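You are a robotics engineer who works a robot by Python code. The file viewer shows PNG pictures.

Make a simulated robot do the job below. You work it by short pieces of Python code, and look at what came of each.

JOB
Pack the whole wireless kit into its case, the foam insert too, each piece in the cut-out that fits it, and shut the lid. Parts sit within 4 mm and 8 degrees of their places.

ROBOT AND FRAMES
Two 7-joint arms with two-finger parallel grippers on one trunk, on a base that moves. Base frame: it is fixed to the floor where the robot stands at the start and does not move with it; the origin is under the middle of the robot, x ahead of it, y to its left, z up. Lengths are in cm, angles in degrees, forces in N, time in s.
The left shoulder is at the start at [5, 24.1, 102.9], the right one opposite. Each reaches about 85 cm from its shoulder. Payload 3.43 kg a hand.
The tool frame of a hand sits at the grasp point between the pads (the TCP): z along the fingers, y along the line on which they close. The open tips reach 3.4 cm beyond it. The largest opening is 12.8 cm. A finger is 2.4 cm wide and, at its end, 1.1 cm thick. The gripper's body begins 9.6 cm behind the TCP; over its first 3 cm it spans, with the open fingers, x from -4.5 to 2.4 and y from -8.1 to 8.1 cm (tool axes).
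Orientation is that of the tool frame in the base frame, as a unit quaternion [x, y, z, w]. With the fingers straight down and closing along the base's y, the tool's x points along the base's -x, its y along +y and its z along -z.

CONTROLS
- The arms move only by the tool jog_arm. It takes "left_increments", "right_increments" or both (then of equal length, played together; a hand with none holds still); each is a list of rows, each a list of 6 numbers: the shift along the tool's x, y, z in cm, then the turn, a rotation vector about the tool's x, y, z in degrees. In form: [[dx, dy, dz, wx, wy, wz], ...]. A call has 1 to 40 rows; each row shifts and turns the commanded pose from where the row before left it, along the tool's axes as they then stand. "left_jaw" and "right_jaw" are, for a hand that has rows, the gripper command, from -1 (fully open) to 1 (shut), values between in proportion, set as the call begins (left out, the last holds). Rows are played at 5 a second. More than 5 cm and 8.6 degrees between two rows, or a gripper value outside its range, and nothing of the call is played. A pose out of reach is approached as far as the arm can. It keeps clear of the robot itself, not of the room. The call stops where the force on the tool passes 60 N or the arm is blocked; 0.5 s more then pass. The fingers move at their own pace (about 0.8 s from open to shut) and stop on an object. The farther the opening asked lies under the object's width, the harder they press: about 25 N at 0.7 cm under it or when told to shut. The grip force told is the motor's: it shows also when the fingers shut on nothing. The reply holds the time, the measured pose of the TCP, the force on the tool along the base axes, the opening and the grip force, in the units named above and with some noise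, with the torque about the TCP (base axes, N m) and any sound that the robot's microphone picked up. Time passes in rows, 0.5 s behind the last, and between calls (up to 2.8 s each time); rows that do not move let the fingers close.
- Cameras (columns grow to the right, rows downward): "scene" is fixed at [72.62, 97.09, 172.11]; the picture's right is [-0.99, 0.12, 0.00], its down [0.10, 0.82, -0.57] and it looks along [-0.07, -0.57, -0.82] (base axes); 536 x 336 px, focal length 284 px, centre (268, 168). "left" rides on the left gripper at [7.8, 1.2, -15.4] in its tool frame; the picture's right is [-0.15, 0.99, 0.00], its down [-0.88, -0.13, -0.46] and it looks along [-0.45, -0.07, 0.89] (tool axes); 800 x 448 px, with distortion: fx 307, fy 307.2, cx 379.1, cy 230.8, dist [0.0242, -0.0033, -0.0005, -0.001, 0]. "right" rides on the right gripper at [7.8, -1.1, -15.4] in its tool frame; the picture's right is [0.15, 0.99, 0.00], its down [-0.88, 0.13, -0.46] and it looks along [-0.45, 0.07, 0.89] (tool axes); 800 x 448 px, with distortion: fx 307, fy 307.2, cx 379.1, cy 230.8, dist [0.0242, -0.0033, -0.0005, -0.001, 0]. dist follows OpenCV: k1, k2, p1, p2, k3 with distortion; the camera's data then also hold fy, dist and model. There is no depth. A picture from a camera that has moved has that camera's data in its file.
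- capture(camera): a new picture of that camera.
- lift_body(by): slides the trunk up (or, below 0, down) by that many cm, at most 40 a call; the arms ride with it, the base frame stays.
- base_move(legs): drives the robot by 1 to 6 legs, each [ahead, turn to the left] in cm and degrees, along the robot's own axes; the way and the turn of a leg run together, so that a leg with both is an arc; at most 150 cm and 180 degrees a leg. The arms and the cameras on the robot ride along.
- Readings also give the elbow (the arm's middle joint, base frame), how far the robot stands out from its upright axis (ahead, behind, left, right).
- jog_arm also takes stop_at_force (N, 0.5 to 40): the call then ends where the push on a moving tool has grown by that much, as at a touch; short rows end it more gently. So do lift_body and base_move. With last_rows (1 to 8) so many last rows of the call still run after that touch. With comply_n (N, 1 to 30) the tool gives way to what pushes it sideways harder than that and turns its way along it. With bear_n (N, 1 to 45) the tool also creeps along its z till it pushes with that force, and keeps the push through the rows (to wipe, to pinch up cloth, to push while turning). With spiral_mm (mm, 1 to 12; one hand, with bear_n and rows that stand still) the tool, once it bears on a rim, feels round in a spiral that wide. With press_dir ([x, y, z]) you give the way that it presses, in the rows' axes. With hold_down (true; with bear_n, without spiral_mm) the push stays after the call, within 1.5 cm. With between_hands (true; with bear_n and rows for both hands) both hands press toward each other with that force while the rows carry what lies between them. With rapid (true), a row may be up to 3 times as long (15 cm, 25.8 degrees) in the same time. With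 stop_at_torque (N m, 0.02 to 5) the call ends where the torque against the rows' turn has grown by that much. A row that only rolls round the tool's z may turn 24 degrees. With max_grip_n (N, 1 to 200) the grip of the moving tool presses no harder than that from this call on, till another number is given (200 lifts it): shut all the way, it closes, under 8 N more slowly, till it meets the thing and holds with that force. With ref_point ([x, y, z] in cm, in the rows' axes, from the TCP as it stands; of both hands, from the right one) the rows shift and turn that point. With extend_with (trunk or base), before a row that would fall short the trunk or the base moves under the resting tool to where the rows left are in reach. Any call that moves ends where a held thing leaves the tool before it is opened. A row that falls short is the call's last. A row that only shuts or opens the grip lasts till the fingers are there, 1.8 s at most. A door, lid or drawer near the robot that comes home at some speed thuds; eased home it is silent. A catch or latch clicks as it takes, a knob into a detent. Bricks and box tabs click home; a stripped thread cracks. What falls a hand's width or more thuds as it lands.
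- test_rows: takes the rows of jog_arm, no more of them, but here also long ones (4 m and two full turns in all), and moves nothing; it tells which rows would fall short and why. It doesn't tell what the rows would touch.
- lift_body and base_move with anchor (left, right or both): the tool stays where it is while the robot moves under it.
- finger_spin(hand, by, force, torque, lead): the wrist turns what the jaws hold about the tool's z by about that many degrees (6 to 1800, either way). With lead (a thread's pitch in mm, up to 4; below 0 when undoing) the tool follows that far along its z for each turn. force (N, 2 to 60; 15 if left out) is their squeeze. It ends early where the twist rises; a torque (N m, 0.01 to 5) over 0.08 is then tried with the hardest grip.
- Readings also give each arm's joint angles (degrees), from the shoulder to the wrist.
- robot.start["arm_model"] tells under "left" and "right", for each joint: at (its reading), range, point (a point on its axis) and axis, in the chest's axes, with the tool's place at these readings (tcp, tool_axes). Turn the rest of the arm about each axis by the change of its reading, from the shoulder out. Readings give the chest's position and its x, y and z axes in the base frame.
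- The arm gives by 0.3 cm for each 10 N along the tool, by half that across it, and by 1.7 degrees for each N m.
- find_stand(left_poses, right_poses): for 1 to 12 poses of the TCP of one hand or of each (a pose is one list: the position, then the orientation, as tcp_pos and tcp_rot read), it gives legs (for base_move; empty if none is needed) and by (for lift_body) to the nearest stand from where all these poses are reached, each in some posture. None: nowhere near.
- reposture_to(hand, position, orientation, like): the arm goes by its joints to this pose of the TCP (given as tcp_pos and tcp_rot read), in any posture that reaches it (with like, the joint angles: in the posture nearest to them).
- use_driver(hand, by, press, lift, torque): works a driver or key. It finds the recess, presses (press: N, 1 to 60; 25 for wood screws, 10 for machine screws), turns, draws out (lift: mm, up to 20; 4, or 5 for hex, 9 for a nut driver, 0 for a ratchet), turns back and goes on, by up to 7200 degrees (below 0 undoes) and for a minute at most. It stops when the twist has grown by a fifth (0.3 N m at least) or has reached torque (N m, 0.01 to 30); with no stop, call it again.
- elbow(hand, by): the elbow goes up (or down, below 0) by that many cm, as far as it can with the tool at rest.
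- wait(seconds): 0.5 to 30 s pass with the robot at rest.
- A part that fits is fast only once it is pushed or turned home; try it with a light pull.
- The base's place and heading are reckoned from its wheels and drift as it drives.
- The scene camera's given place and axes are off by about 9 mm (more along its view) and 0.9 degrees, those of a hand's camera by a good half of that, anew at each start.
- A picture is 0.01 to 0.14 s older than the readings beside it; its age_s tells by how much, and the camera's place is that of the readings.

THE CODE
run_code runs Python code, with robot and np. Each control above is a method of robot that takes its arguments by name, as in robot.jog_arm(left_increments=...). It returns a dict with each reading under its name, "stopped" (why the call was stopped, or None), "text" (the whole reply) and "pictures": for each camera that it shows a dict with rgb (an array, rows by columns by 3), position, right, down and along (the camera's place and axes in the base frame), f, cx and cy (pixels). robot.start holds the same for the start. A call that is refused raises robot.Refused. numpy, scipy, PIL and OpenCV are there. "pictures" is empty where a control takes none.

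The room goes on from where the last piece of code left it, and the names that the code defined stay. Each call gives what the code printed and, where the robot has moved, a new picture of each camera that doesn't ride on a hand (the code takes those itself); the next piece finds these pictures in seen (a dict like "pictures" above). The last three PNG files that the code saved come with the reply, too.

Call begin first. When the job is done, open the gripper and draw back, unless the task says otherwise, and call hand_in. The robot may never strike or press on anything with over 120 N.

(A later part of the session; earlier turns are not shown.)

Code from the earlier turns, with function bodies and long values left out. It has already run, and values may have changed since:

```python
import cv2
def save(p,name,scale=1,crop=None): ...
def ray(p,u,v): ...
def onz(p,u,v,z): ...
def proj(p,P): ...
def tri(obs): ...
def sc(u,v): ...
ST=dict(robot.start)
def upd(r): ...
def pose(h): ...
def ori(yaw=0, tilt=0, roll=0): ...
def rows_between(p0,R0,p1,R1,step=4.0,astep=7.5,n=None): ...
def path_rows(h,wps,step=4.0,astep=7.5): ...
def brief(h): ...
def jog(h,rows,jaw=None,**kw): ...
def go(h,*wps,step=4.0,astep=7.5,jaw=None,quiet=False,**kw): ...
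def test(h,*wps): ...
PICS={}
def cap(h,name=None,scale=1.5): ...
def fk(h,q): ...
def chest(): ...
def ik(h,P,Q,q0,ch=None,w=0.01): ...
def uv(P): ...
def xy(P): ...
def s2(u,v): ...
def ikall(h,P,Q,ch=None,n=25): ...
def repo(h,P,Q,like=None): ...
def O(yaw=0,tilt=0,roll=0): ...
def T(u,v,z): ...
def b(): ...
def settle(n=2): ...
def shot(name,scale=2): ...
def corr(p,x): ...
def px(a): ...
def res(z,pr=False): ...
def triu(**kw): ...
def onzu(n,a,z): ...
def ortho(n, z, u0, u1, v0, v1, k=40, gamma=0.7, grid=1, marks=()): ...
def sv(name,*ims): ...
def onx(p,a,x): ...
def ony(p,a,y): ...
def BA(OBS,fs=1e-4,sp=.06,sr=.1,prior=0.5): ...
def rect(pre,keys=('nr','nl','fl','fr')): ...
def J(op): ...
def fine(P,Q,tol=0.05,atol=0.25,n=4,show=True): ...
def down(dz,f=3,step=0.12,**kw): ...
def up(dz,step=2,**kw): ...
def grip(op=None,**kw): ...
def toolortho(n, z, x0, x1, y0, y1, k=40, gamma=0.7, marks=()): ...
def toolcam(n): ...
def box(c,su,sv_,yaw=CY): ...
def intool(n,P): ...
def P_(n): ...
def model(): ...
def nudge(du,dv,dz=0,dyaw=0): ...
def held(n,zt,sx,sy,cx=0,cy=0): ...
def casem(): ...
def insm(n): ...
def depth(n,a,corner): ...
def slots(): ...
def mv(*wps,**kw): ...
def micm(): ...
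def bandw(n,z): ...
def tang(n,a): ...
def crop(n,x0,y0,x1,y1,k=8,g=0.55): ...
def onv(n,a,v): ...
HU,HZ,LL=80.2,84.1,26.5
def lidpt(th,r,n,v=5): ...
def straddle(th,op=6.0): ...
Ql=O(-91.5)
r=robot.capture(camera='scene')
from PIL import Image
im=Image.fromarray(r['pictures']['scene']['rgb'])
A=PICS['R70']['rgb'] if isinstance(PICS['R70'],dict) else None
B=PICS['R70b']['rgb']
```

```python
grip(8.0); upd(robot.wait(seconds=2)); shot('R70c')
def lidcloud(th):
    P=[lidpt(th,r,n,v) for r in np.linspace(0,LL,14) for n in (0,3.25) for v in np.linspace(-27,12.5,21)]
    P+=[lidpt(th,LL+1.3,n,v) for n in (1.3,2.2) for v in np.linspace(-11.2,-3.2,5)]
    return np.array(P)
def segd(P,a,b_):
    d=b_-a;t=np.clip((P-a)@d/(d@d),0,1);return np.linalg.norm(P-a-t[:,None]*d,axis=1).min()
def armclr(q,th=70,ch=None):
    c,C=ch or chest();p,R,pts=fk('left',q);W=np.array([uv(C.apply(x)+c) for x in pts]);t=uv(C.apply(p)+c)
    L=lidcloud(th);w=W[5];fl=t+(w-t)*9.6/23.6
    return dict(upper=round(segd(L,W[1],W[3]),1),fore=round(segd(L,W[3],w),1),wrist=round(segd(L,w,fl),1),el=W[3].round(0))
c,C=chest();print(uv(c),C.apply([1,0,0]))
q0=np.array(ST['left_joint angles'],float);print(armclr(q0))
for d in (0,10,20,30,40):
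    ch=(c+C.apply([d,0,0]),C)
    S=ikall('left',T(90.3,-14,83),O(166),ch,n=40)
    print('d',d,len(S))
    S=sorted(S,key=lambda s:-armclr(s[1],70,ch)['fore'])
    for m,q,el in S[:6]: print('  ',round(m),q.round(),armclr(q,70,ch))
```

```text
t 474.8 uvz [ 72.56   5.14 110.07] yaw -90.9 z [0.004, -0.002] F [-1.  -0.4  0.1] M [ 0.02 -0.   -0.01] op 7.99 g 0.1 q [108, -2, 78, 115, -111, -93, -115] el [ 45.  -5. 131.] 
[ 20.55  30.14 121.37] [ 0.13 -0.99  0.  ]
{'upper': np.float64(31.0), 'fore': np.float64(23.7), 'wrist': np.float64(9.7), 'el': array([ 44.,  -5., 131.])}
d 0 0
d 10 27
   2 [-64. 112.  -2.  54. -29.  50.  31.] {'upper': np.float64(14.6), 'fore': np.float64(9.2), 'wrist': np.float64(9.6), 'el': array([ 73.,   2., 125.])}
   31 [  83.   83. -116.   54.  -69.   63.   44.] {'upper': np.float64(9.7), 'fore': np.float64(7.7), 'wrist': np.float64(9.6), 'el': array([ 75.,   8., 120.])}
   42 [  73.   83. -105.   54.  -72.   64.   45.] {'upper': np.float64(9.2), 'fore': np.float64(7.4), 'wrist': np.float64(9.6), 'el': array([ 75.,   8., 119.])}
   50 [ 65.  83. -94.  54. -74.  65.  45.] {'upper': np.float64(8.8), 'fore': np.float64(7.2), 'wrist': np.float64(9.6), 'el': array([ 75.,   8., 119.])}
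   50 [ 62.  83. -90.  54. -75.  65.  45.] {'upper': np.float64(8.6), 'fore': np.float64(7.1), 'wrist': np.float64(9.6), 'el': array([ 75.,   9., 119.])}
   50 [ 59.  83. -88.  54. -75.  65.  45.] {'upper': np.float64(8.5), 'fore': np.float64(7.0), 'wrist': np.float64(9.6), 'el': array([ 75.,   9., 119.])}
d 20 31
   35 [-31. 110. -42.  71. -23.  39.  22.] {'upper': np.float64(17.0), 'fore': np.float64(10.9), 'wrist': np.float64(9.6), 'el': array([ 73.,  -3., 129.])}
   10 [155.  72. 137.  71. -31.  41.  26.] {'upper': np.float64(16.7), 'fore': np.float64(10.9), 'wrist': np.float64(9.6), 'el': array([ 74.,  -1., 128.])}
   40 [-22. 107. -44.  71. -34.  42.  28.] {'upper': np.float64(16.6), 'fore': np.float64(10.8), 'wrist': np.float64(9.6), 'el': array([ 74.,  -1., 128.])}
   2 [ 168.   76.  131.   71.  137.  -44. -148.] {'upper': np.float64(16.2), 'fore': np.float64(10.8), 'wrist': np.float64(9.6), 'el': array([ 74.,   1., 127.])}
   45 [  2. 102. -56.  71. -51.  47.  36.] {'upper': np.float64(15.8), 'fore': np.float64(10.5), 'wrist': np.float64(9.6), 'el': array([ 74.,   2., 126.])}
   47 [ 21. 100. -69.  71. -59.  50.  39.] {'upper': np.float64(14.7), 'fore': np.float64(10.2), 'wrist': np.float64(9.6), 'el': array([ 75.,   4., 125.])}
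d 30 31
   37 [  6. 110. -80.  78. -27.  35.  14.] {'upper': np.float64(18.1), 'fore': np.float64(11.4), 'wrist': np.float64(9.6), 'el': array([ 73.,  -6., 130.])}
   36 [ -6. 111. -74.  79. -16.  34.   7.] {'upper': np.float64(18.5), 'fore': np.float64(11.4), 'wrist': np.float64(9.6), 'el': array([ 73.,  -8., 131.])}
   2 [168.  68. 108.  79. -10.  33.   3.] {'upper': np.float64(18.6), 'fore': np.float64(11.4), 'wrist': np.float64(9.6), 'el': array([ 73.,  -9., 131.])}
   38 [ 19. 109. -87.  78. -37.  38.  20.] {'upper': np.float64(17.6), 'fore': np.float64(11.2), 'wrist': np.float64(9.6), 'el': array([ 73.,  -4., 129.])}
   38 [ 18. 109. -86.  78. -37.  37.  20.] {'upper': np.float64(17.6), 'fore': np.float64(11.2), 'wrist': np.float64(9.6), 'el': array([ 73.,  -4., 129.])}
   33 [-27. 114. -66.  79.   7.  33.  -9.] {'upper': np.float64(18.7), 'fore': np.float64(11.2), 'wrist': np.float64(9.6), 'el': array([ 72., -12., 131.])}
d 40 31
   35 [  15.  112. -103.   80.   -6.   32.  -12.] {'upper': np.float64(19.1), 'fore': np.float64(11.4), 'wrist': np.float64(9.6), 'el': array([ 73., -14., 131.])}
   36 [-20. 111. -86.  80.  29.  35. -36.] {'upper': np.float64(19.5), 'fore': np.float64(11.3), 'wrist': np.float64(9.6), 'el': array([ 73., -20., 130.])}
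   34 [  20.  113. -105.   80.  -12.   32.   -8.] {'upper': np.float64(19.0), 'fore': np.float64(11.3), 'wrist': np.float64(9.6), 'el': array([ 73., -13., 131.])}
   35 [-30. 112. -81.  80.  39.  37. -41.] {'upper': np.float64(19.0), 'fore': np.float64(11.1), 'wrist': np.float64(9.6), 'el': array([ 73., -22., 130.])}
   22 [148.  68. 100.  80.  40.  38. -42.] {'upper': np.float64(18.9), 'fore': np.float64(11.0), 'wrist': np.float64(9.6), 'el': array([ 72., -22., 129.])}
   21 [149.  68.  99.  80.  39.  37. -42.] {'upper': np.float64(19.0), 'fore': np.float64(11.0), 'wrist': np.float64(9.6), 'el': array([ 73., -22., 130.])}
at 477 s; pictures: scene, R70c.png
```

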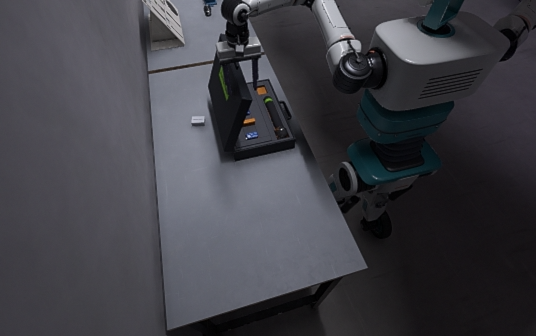

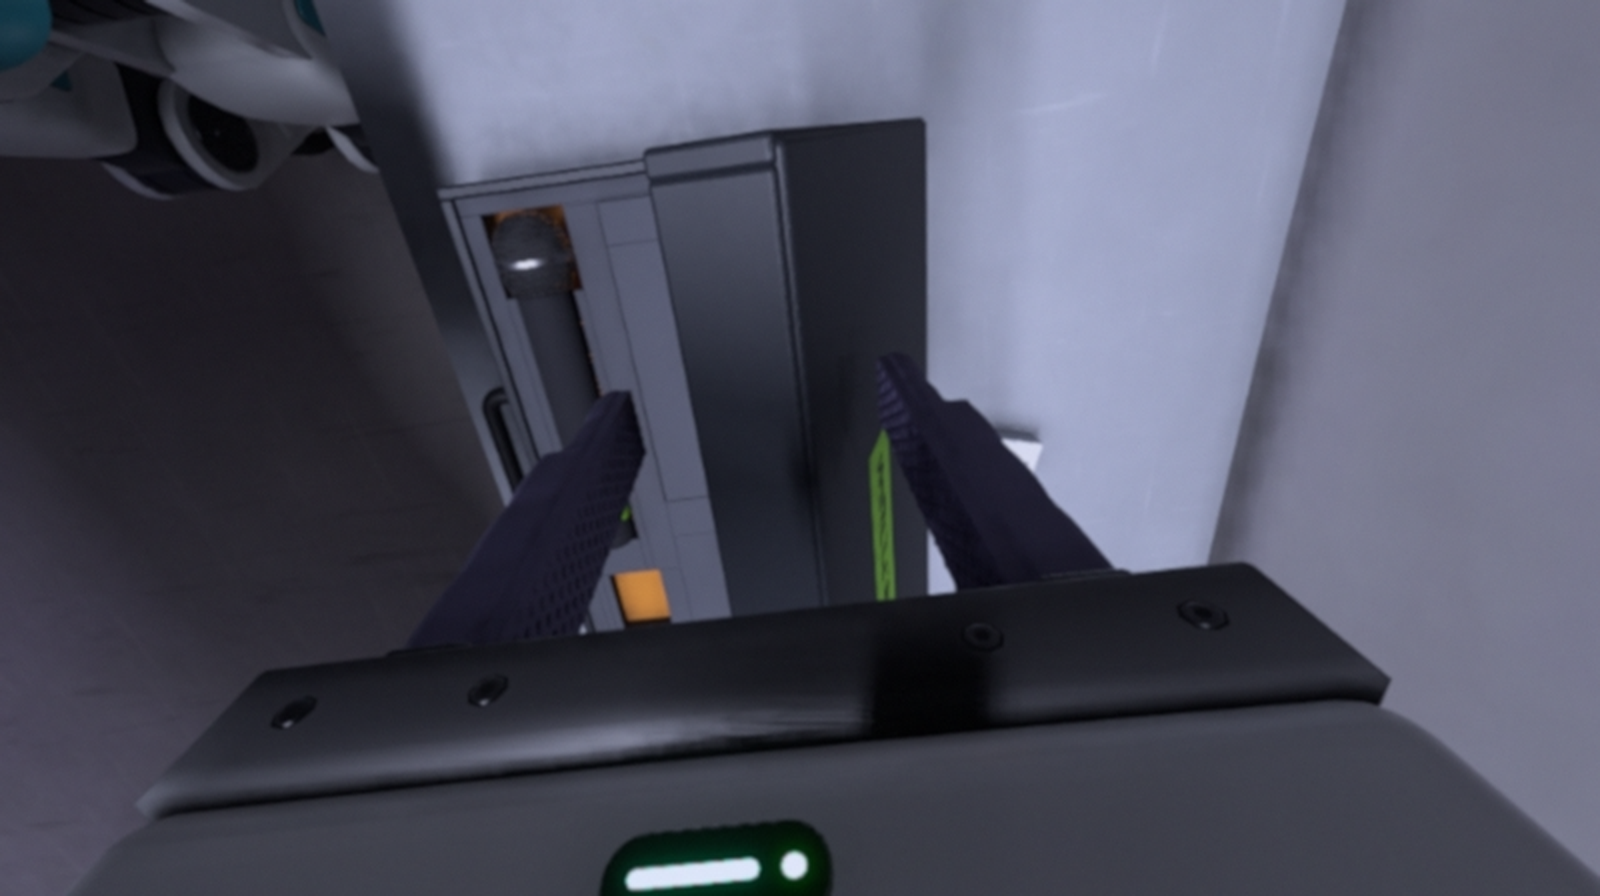

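```python
def armclr(q,th=70,ch=None):
    c,C=ch or chest();p,R,pts=fk('left',q);W=np.array([uv(C.apply(x)+c) for x in pts]);t=uv(C.apply(p)+c)
    L=lidcloud(th);w=W[5];fl=t+(w-t)*9.6/23.6
    return dict(upper=round(float(segd(L,W[1],W[3])),1),fore=round(float(segd(L,W[3],w)),1),wrist=round(float(segd(L,w,fl)),1),el=W[3].round(0).tolist())
for d in (20,30,40,50):
    ch=(c+C.apply([d,0,0]),C)
    S=ikall('left',T(90.3,-14,83),O(-14),ch,n=150)
    S=[s for s in S if s[1][5]<0 and s[1][4]<0 and s[0]>5]
    print('d',d,len(S))
    S=sorted(S,key=lambda s:-min(armclr(s[1],70,ch)['fore'],armclr(s[1],70,ch)['upper']-1))
    for m,q,el in S[:5]: print('  ',round(m),q.round(),armclr(q,70,ch))
```

```text
d 20 19
   8 [ -58.  123.  -44.   71. -156.  -40.   -7.] {'upper': 17.6, 'fore': 9.8, 'wrist': 9.6, 'el': [70.0, -11.0, 129.0]}
   8 [ -58.  123.  -43.   71. -156.  -40.   -7.] {'upper': 17.6, 'fore': 9.8, 'wrist': 9.6, 'el': [70.0, -11.0, 129.0]}
   14 [ 112.   51.  133.   71. -136.  -44.  -18.] {'upper': 16.8, 'fore': 8.7, 'wrist': 9.6, 'el': [68.0, -14.0, 127.0]}
   23 [  96.   42.  124.   71. -110.  -56.  -28.] {'upper': 14.7, 'fore': 6.1, 'wrist': 9.6, 'el': [65.0, -18.0, 123.0]}
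   33 [ 82.  36. 114.  71. -90. -70. -30.] {'upper': 11.2, 'fore': 2.6, 'wrist': 9.6, 'el': [63.0, -20.0, 117.0]}
d 30 18
   10 [ -41.  117.  -61.   78. -154.  -35.  -21.] {'upper': 18.7, 'fore': 10.9, 'wrist': 9.6, 'el': [72.0, -15.0, 130.0]}
   13 [ 137.   63.  119.   78. -151.  -36.  -23.] {'upper': 18.7, 'fore': 10.8, 'wrist': 9.6, 'el': [72.0, -16.0, 130.0]}
   26 [ 104.   52.  121.   78. -111.  -52.  -43.] {'upper': 15.4, 'fore': 7.9, 'wrist': 9.6, 'el': [68.0, -24.0, 125.0]}
   30 [ 85.  45. 117.  78. -91. -67. -46.] {'upper': 10.5, 'fore': 4.3, 'wrist': 9.6, 'el': [66.0, -27.0, 119.0]}
   30 [ 84.  44. 117.  78. -90. -67. -46.] {'upper': 10.2, 'fore': 4.1, 'wrist': 9.6, 'el': [66.0, -27.0, 118.0]}
d 40 21
   9 [ -15.  111.  -88.   80. -155.  -34.  -33.] {'upper': 19.7, 'fore': 11.4, 'wrist': 9.6, 'el': [73.0, -19.0, 130.0]}
   15 [ -22.  111.  -85.   80. -149.  -35.  -36.] {'upper': 19.4, 'fore': 11.2, 'wrist': 9.6, 'el': [73.0, -20.0, 130.0]}
   19 [ -27.  112.  -83.   80. -145.  -36.  -39.] {'upper': 19.2, 'fore': 11.1, 'wrist': 9.6, 'el': [73.0, -21.0, 130.0]}
   38 [ 131.   67.  107.   80. -126.  -42.  -49.] {'upper': 17.7, 'fore': 10.5, 'wrist': 9.6, 'el': [72.0, -25.0, 128.0]}
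   35 [ 117.   64.  112.   80. -115.  -48.  -54.] {'upper': 15.9, 'fore': 9.6, 'wrist': 9.6, 'el': [72.0, -27.0, 126.0]}
d 50 33
   17 [   8.  108. -120.   74. -147.  -39.  -48.] {'upper': 18.3, 'fore': 11.1, 'wrist': 9.6, 'el': [73.0, -24.0, 129.0]}
   24 [  -0.  106. -115.   74. -140.  -41.  -52.] {'upper': 17.8, 'fore': 11.0, 'wrist': 9.6, 'el': [73.0, -26.0, 128.0]}
   24 [  -0.  106. -116.   74. -140.  -41.  -52.] {'upper': 17.8, 'fore': 11.0, 'wrist': 9.6, 'el': [73.0, -26.0, 128.0]}
   21 [   3.  107. -117.   74. -143.  -40.  -51.] {'upper': 18.0, 'fore': 11.0, 'wrist': 9.6, 'el': [73.0, -25.0, 129.0]}
   20 [   4.  107. -118.   74. -144.  -40.  -50.] {'upper': 18.1, 'fore': 11.0, 'wrist': 9.6, 'el': [73.0, -25.0, 129.0]}
at 477 s; pictures: none, as the robot has not moved
```

```python
print(test('left',(T(72.6,5.1,122),Ql),(T(80,0,122),O(0)),(T(80,0,122),O(80)),(T(80,0,122),O(166))))
mv(((72.6,5.1,116),Ql),step=0.7,stop_at_force=6)
mv(((72.6,5.1,122),Ql),step=2)
shot('R1')
print({k:v for k,v in ST.items() if 'stand' in k or 'base' in k})
print(ST['text'] if 'text' in ST else list(ST))
```

```text
every row is in reach
t 480.2 uvz [ 72.7    5.08 116.13] yaw -91.4 z [-0.004, 0.002] F [ 0.4  0.1 -0.6] M [ 0.01  0.01 -0.01] op 7.99 g 0.1 q [113, -1, 72, 108, -118, -99, -113] el [ 45.  -4. 134.] 
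t 481.1 uvz [ 72.68   5.33 122.06] yaw -92.0 z [0.004, 0.001] F [-0.8  0.1 -0.7] M [0.03 0.01 0.01] op 7.99 g 0.0 q [121, -2, 69, 102, -126, -102, -109] el [ 44.  -2. 138.] 
{'stands out': [42.6, 28.0, 59.4, 56.1]}
t: 481.6
left_tcp_pos: [70.94, 16.76, 122.03]
left_tcp_rot: [0.662, 0.749, 0.002, 0.001]
left_wrist_force: [0.6, 0.2, -0.1]
left_mean force: [0.11, -0.31, 0.01]
left_moment: [0.01, 0.03, 0.04]
left_opening: 7.99
left_grasp_force: 0.0
left_joint angles: [121.3, -2.2, 69.4, 101.6, -125.8, -101.8, -109.3]
left_elbow: [44.12, 5.27, 138.04]
right_tcp_pos: [-9.37, -8.5, 121.84]
right_tcp_rot: [0.725, 0.689, -0.002, 0.001]
right_wrist_force: [0.5, -0.4, 0.7]
right_mean force: [-0.17, 0.06, -0.34]
right_moment: [-0.01, 0.03, -0.04]
right_opening: 12.81
right_grasp_force: 0.1
right_joint angles: [138.9, 57.8, -106.4, 103.1, -59.1, 108.8, -123.0]
right_elbow: [-31.18, 9.47, 134.87]
trunk travel left (down, up): [-38.6, 1.5]
robot x, y, heading: [15.54, 33.13, -82.8]
stands out: [42.6, 28.0, 59.4, 56.1]
chest position: [15.51, 32.93, 121.52]
chest axes: [[0.1263, -0.992, 0.0], [0.992, 0.1263, 0.0], [0.0, 0.0, 1.0]]
stops so far: 1
at 482 s; pictures: scene, R1.png
```

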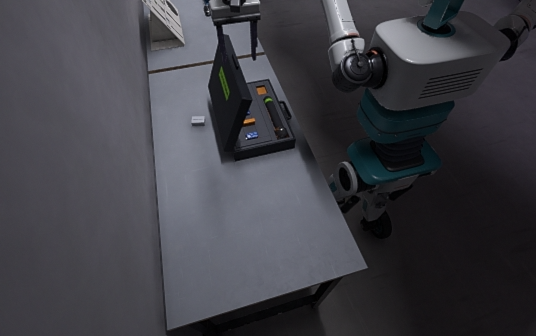

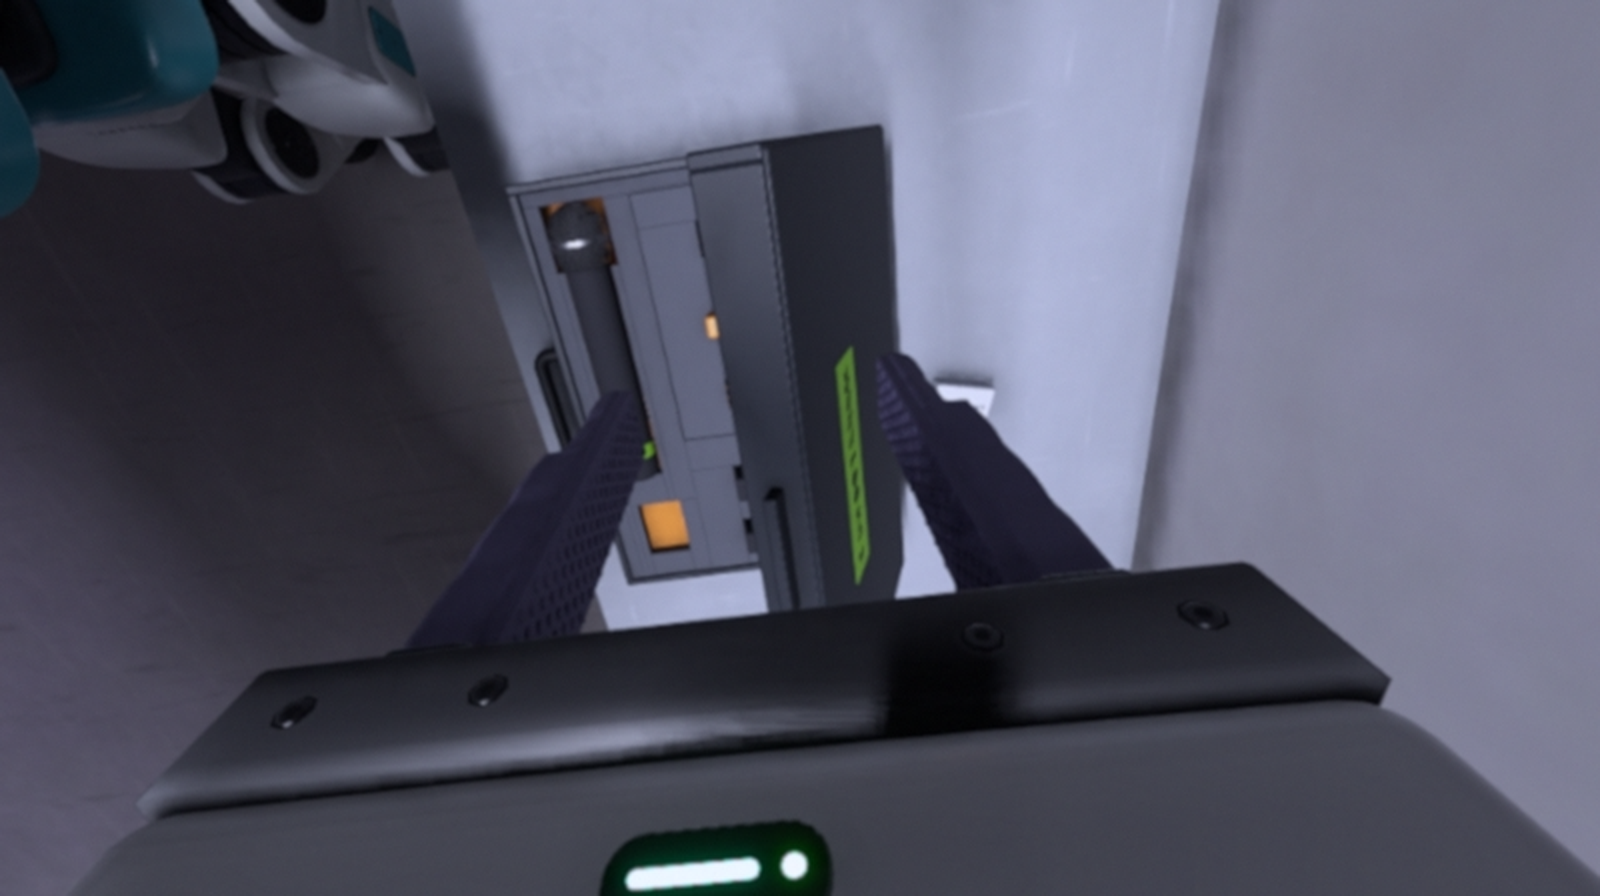

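```python
mv(((82,4,122),O(0)),((84,4,122),O(80)),((86,4,122),O(166)),step=3,astep=8)
r=upd(robot.base_move(legs=[[20,0]]));print(r['stopped']);b()
shot('R2')
c,C=chest();print(uv(c),C.apply([1,0,0]))
```

```text
t 488.8 uvz [ 85.96   3.9  121.83] yaw 166.1 z [-0.007, -0.005] F [0.5 0.5 0. ] M [-0.03  0.02 -0.04] op 7.99 g 0.0 q [122, 23, 70, 70, -116, -105, 156] el [ 58.   1. 137.] 
None
t 490.2 uvz [ 85.35 -16.8  121.67] yaw 166.2 z [-0.006, 0.001] F [-0.1 -0.5  0.3] M [0.06 0.01 0.  ] op 7.99 g 0.0 q [122, 23, 70, 70, -116, -105, 156] el [ 57. -20. 137.] 
[ 19.81   9.5  121.53] [ 0.13 -0.99 -0.  ]
at 491 s; pictures: scene, R2.png
```

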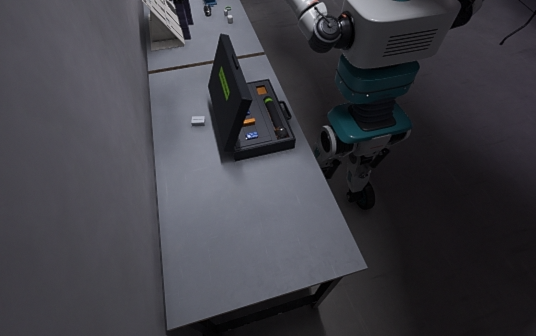

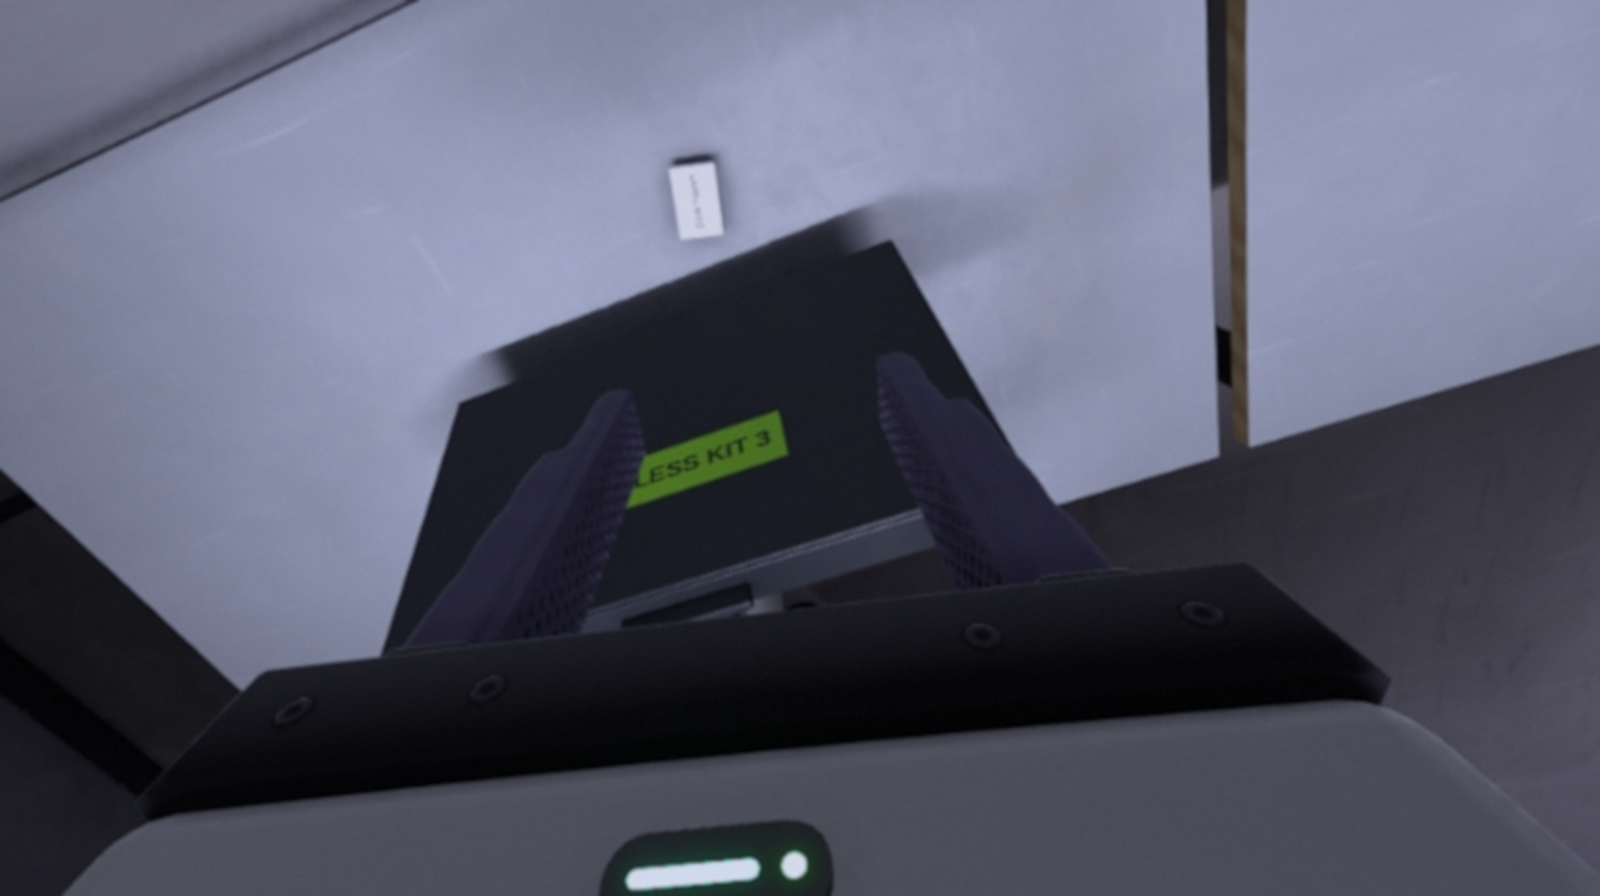

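```python
mv(((86,-15,121),O(150)),step=3,astep=8)
r=upd(robot.base_move(legs=[[18,0]]));print(r['stopped']);b()
print(test('left',(T(90.3,-14,119),O(150)),(T(90.3,-14,110),O(166)),(T(90.3,-14,83),O(166))))
mv(((90.3,-14,119),O(150)),step=3,astep=8)
def clr(th=70): 
    d=armclr(np.array(ST['left_joint angles'],float),th);print(d);return d
clr();shot('R3')
```

```text
t 491.7 uvz [ 85.89 -14.8  120.87] yaw 149.9 z [-0.006, 0.002] F [-0.7 -0.6 -0.1] M [ 0.01  0.02 -0.02] op 7.99 g 0.0 q [123, 24, 71, 72, -118, -102, 137] el [ 57. -19. 137.] 
None
t 493.5 uvz [ 85.32 -32.85 120.89] yaw 149.9 z [-0.005, 0.004] F [ 0.3 -0.   0.4] M [ 0.01  0.02 -0.02] op 7.99 g 0.1 q [123, 24, 71, 72, -118, -102, 138] el [ 57. -38. 137.] 
every row is in reach
t 495.4 uvz [ 90.37 -14.05 118.86] yaw 149.8 z [0.002, -0.005] F [-0.2  0.   0.6] M [ 0.01 -0.01 -0.03] op 7.99 g 0.0 q [137, 42, 59, 72, -123, -96, 116] el [ 64. -29. 138.] 
{'upper': 26.8, 'fore': 29.4, 'wrist': 24.8, 'el': [65.0, -29.0, 138.0]}
at 496 s; pictures: scene, R3.png
```

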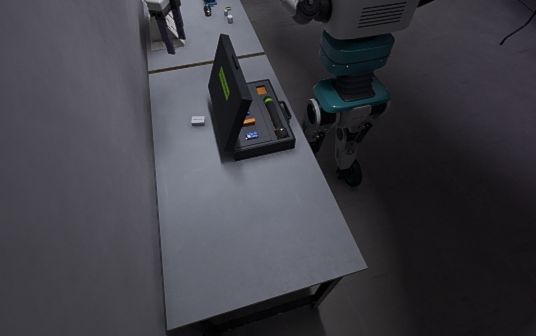

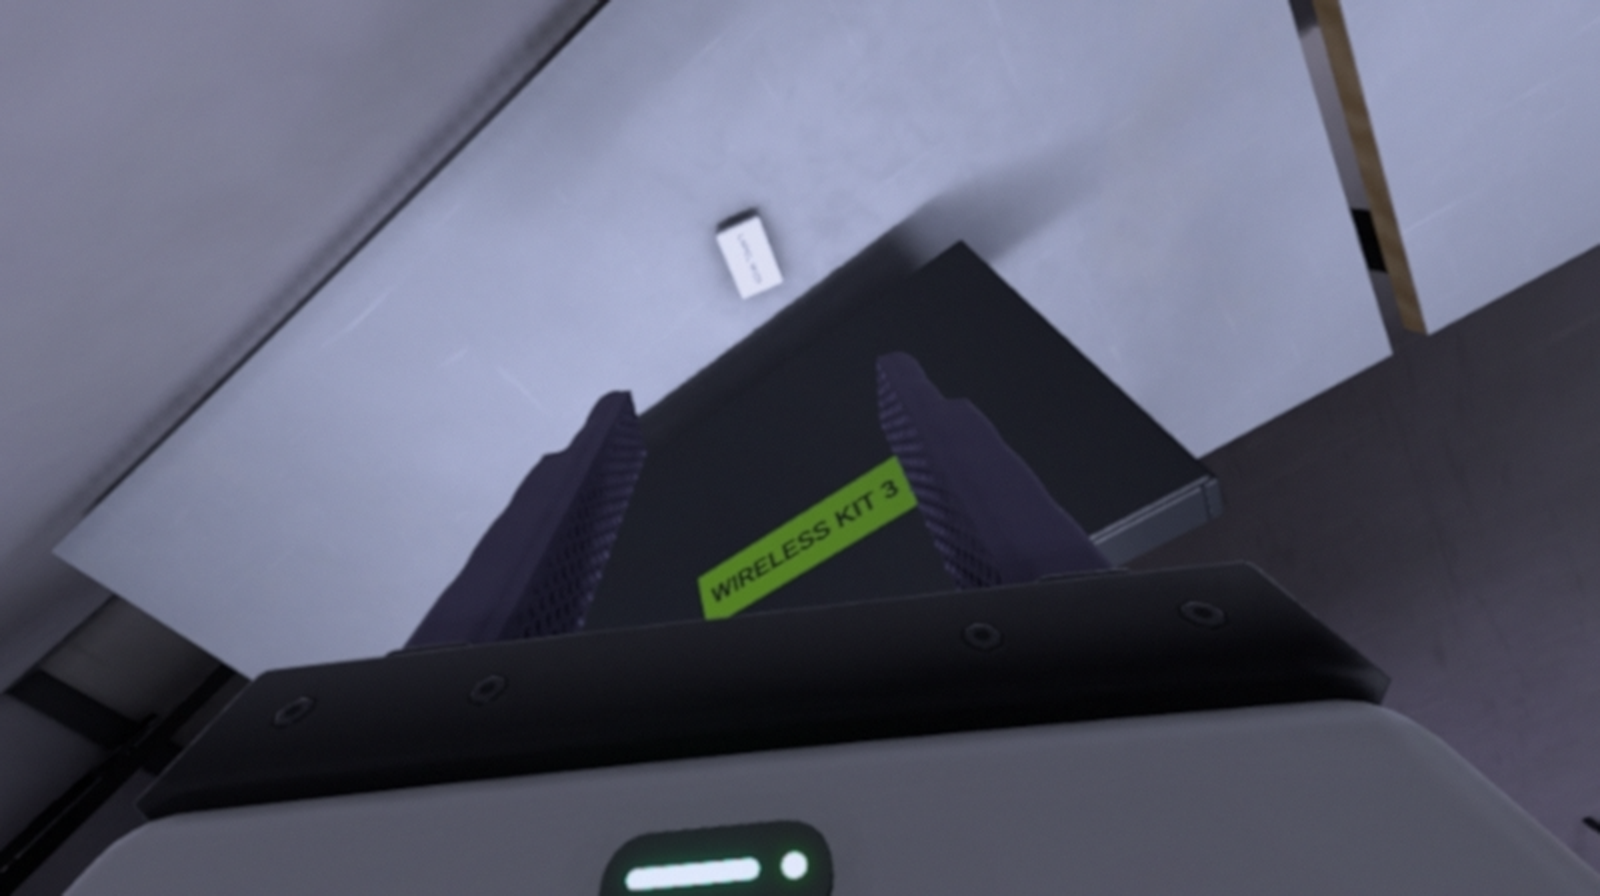

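```python
for z in (108,100,95):
    mv(((90.3,-14,z),O(166)),step=2,astep=6,jaw=J(7.0))
    d=clr()
    if d['fore']<11: break
    if z==100: shot('R4')
shot('R5')
sv('o',ortho('R4',80.55,85,96,-20,-8,k=60),ortho('R5',80.55,85,96,-20,-8,k=60))
```

```text
t 497.5 uvz [ 90.27 -14.02 108.03] yaw 166.1 z [0.002, -0.002] F [-0.1 -0.1 -0.1] M [-0.   -0.01 -0.01] op 7.0 g 0.1 q [126, 45, 73, 84, -116, -84, 127] el [ 66. -31. 135.] 
{'upper': 24.3, 'fore': 23.3, 'wrist': 18.2, 'el': [66.0, -31.0, 134.0]}
t 498.9 uvz [ 90.41 -14.03  99.93] yaw 165.9 z [-0.001, 0.006] F [-0.4 -0.2  1. ] M [ 0.    0.   -0.01] op 7.0 g 0.0 q [121, 48, 85, 87, -112, -73, 126] el [ 67. -31. 132.] 
{'upper': 22.2, 'fore': 18.4, 'wrist': 15.4, 'el': [67.0, -31.0, 132.0]}
t 500.3 uvz [ 90.21 -13.97  95.04] yaw 166.1 z [-0.004, 0.001] F [ 0.4 -0.4 -0.5] M [ 0.01 -0.02 -0.01] op 7.0 g 0.1 q [120, 52, 93, 86, -112, -66, 125] el [ 68. -31. 130.] 
{'upper': 20.9, 'fore': 15.4, 'wrist': 13.7, 'el': [68.0, -31.0, 130.0]}
at 501 s; pictures: scene, R4.png, R5.png, o.png
```

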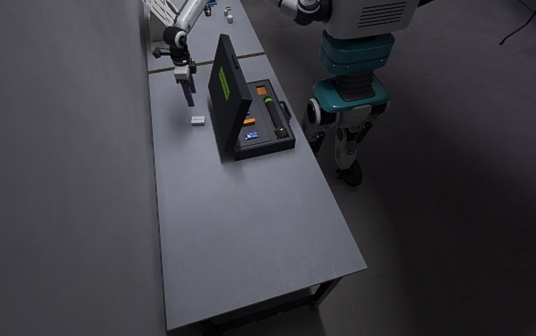

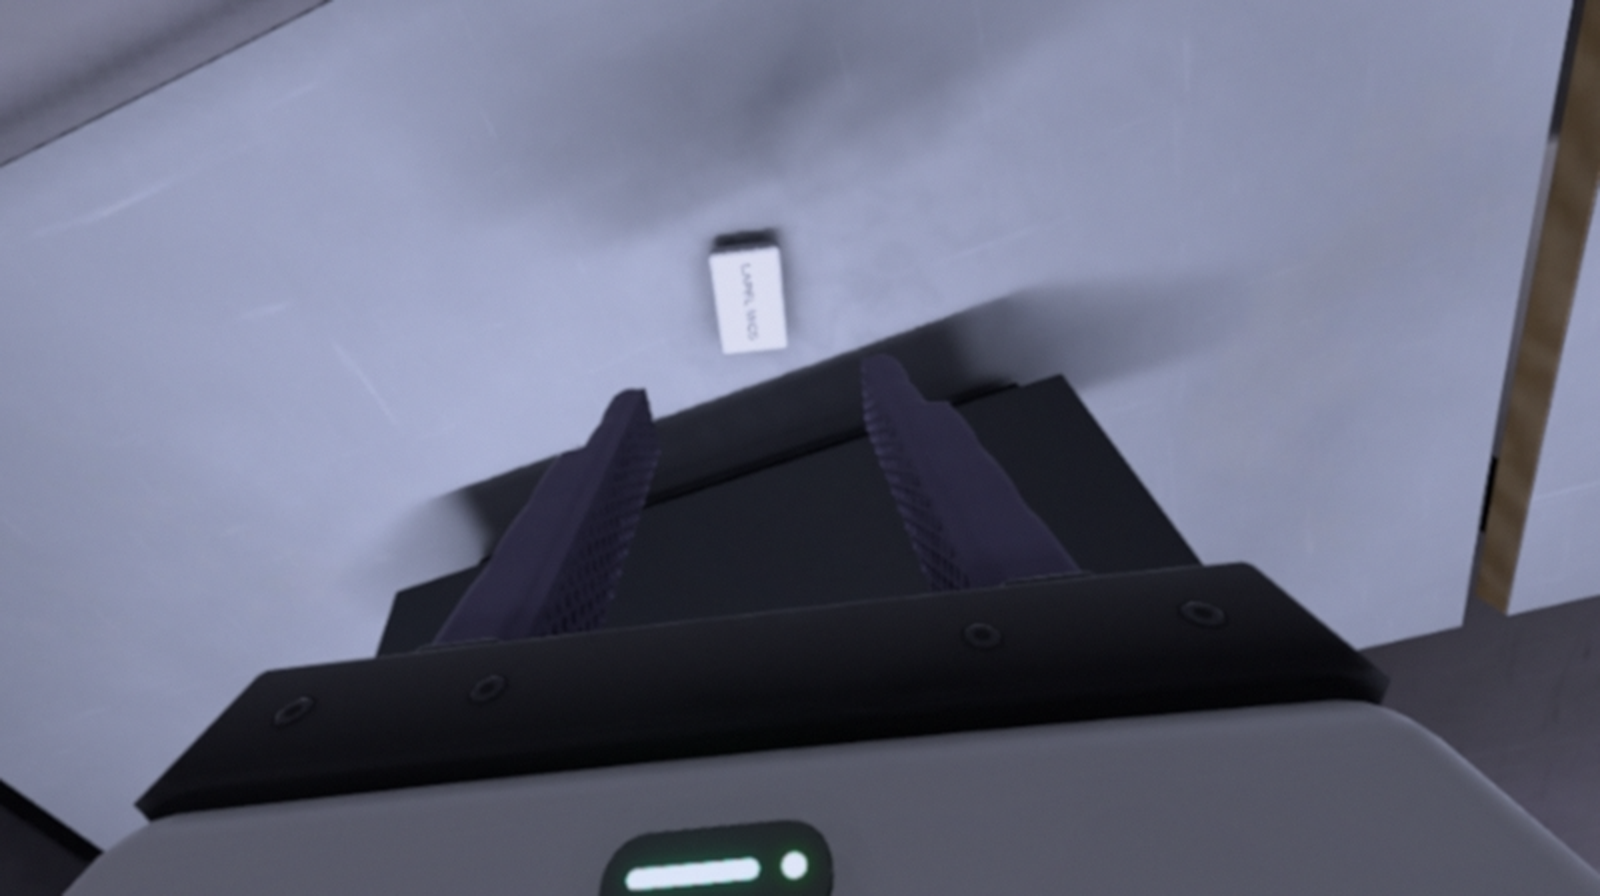

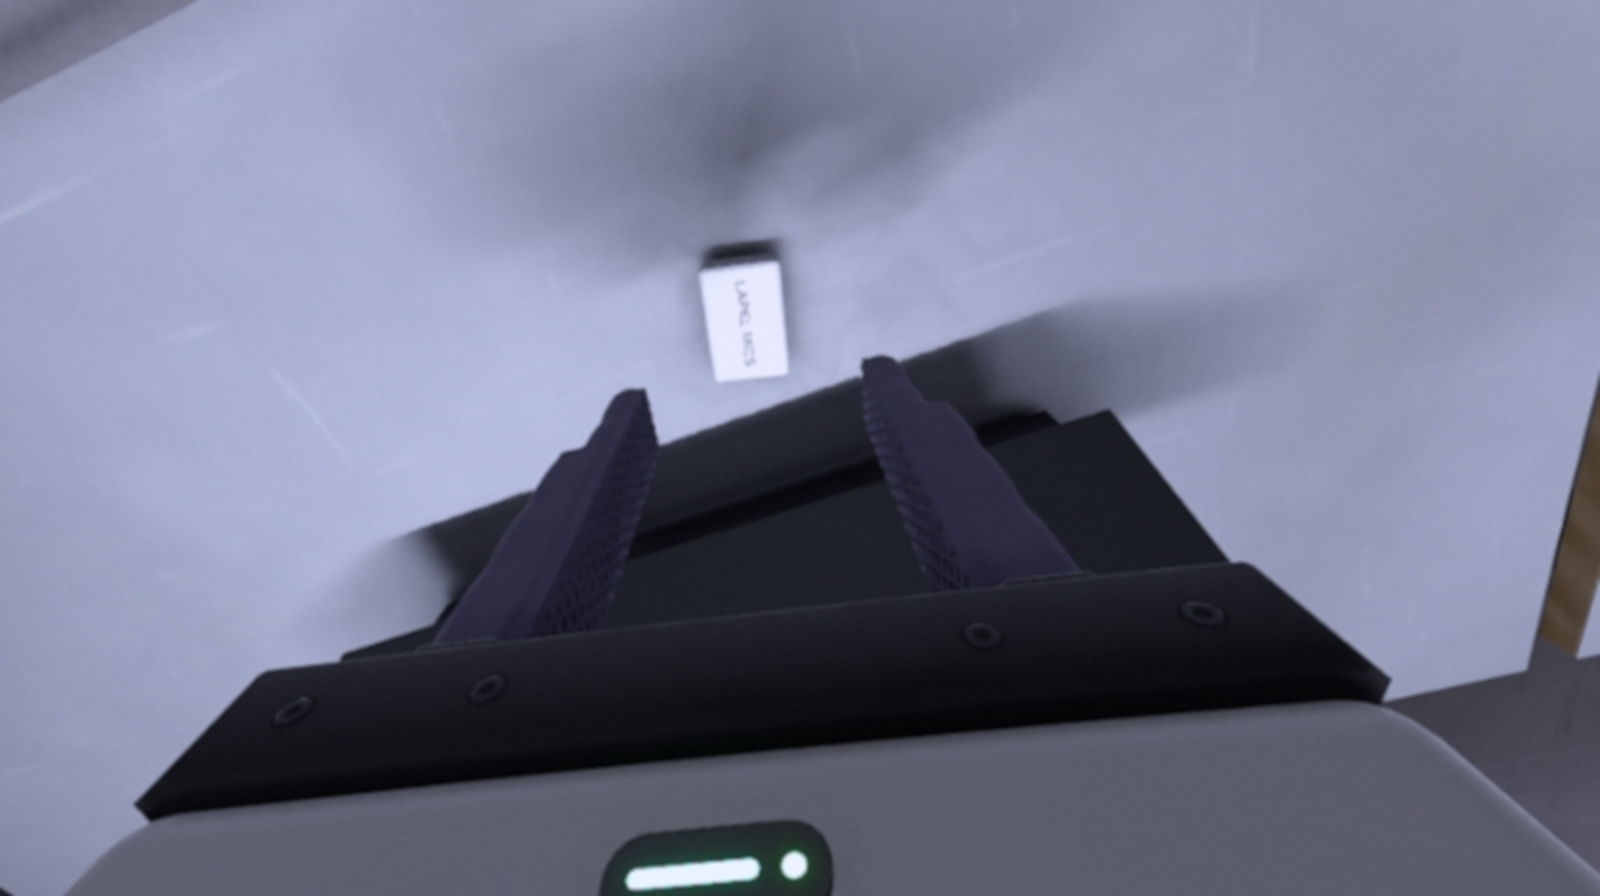

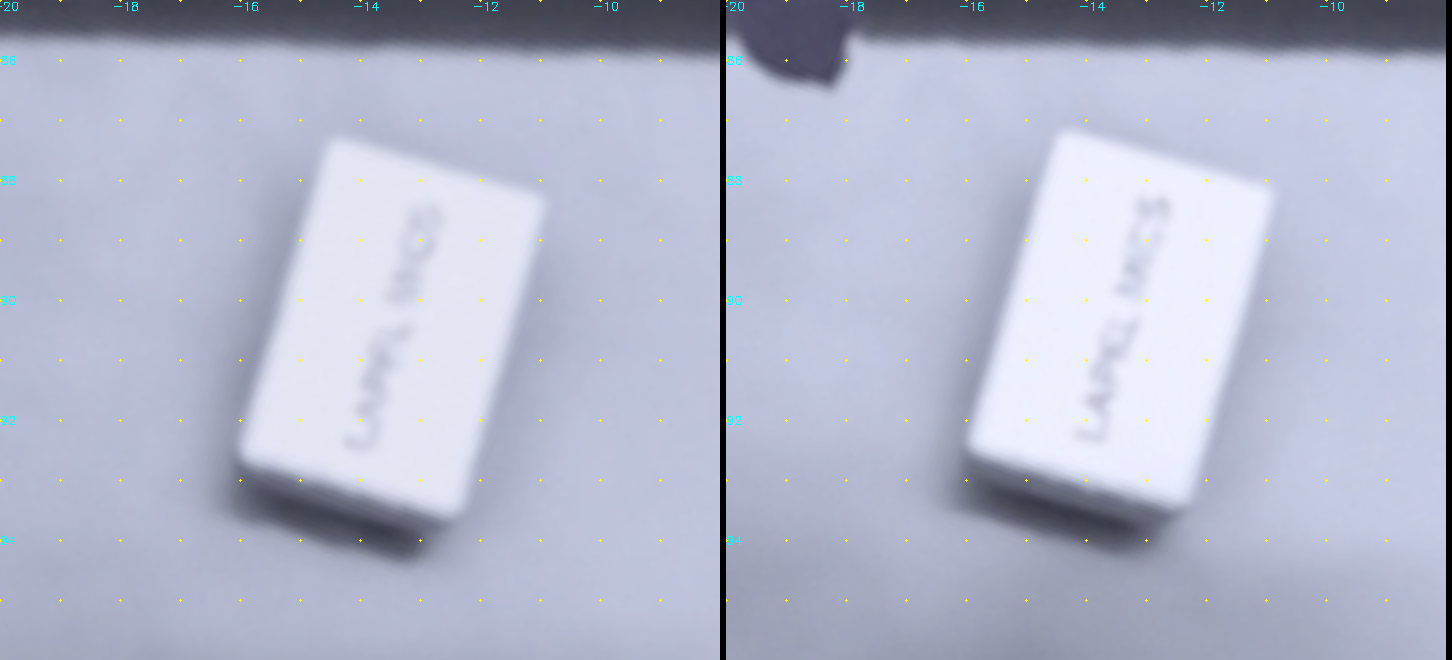

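```python
r=upd(robot.elbow(hand='left',by=4));b();clr()
Qb=O(164.2)
mv(((90.3,-13.4,90),Qb),step=1.5,jaw=J(6.0));d=clr()
if d['fore']>11:
    mv(((90.3,-13.4,86.5),Qb),step=1,stop_at_force=6);fine(np.array([90.3,-13.4,86.5]),Qb);clr()
shot('R6')
sv('o',ortho('R5',80.55,85,96,-20,-8,k=60),ortho('R6',80.55,85,96,-20,-8,k=60))
```

```text
t 501.8 uvz [ 90.2  -13.95  95.09] yaw 166.1 z [-0.002, -0.002] F [-0.2 -0.3 -0.5] M [-0.04  0.02  0.  ] op 7.0 g 0.1 q [138, 52, 91, 86, -127, -56, 132] el [ 68. -27. 135.] 
{'upper': 23.7, 'fore': 16.8, 'wrist': 13.7, 'el': [68.0, -27.0, 135.0]}
t 503.0 uvz [ 90.33 -13.38  89.96] yaw 164.5 z [-0.005, -0.003] F [-0.2  0.3 -0.5] M [ 0.02 -0.01  0.03] op 5.98 g 0.0 q [135, 58, 97, 84, -125, -50, 129] el [ 70. -26. 132.] 
{'upper': 21.5, 'fore': 13.9, 'wrist': 12.1, 'el': [70.0, -26.0, 132.0]}
t 504.8 uvz [ 90.26 -13.33  86.51] yaw 163.9 z [0.007, 0.003] F [ 0.3  0.5 -0.1] M [ 0.01 -0.02 -0.04] op 5.98 g 0.0 q [134, 62, 102, 83, -126, -45, 129] el [ 71. -25. 130.] 
t 506.9 uvz [ 90.3  -13.41  86.5 ] yaw 164.4 z [0.007, -0.006] F [ 0.6 -0.1  0.1] M [0.02 0.02 0.03] op 5.98 g 0.0 q [134, 62, 102, 83, -126, -45, 129] el [ 72. -25. 130.] 
{'upper': 20.0, 'fore': 12.0, 'wrist': 10.7, 'el': [71.0, -25.0, 130.0]}
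at 507 s; pictures: scene, R6.png, o.png
```

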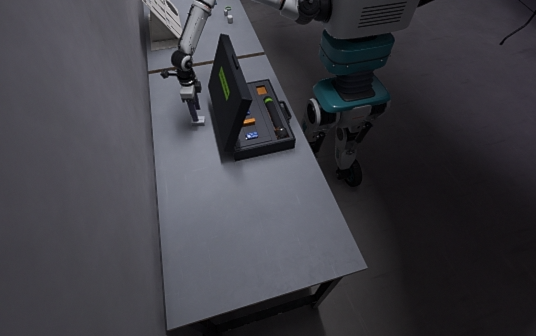

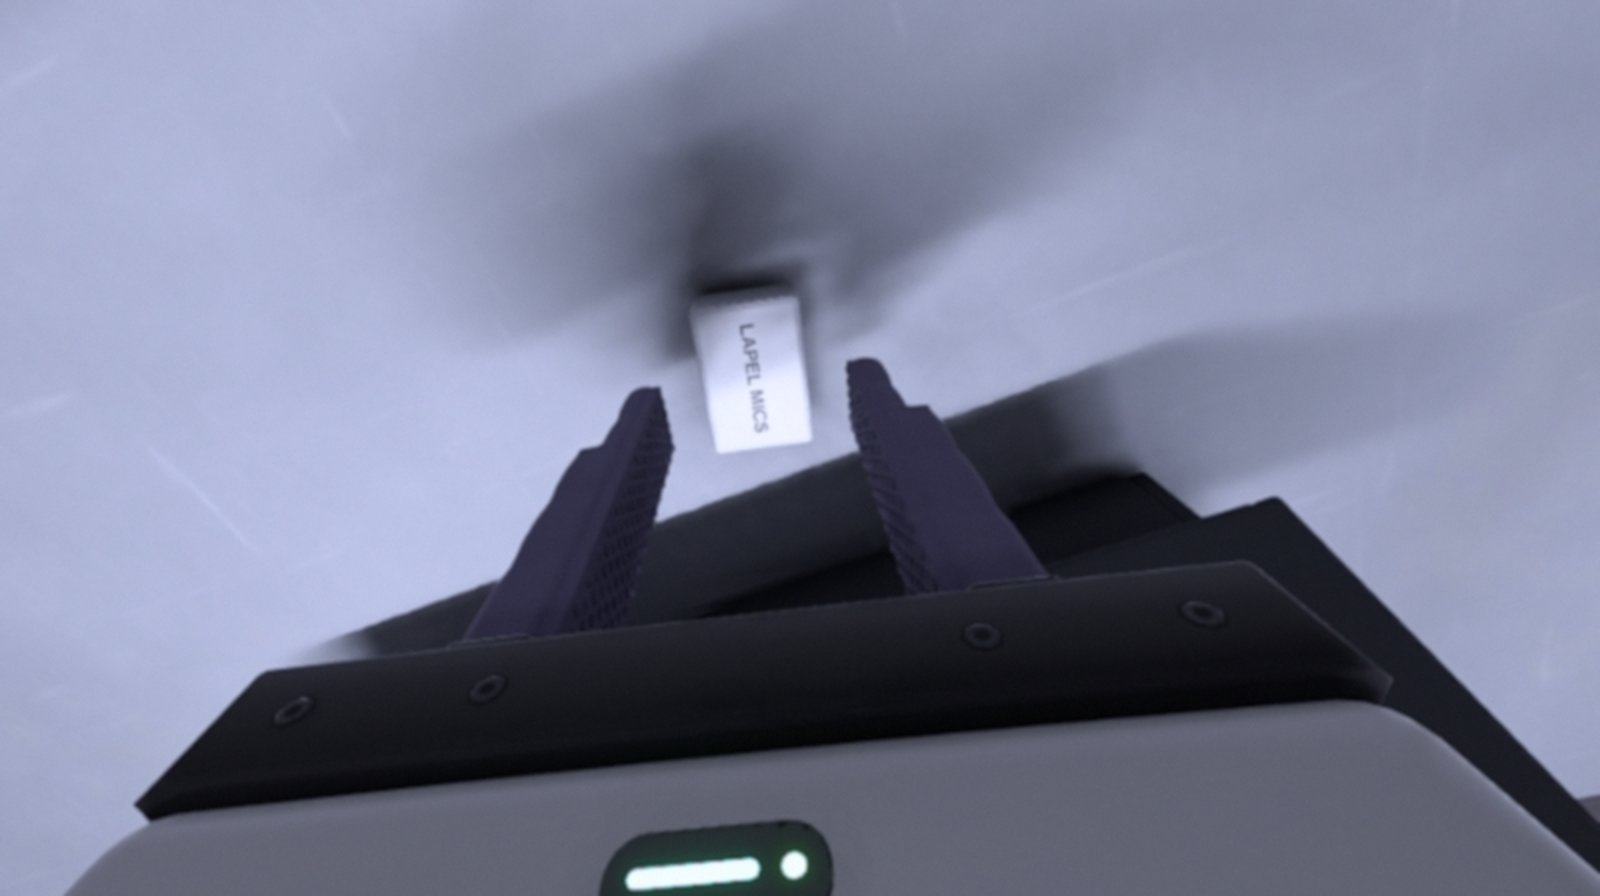

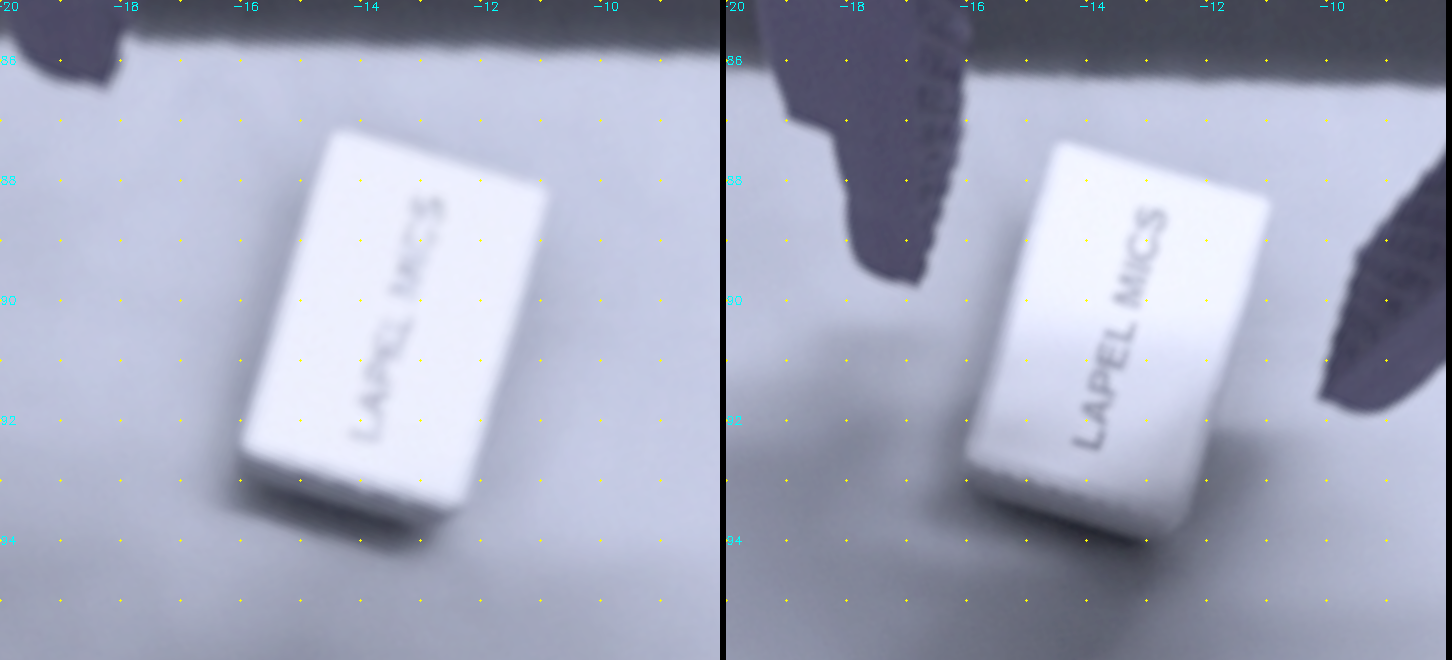

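```python
Qb=O(164.5)
mv(((90.42,-13.40,82.75),Qb),step=0.5,stop_at_force=5)
fine(np.array([90.42,-13.40,82.75]),Qb);clr()
shot('R7')
grip(None)
shot('R8')
ZG=uv(pose('left')[0])[2];print(ZG)
```

```text
t 509.4 uvz [ 90.27 -13.23  82.77] yaw 164.5 z [-0.003, 0.005] F [-0.3  0.6  0. ] M [ 0.02 -0.    0.01] op 5.98 g 0.0 q [130, 67, 109, 79, -128, -42, 131] el [ 72. -24. 128.] 
t 512.0 uvz [ 90.57 -13.54  82.62] yaw 164.4 z [0.005, 0.005] F [-0.  -0.1 -1. ] M [-0.01  0.01  0.03] op 5.98 g 0.0 q [133, 67, 108, 79, -130, -40, 132] el [ 72. -23. 128.] 
{'upper': 17.9, 'fore': 10.5, 'wrist': 9.6, 'el': [72.0, -23.0, 128.0]}
t 513.7 uvz [ 90.56 -13.53  82.63] yaw 164.4 z [0.005, 0.005] F [0.1 0.2 0.4] M [-0.03  0.   -0.03] op 3.9 g 24.6 q [133, 67, 108, 79, -130, -40, 132] el [ 72. -23. 128.] 
82.62999999999998
at 514 s; pictures: scene, R7.png, R8.png
```

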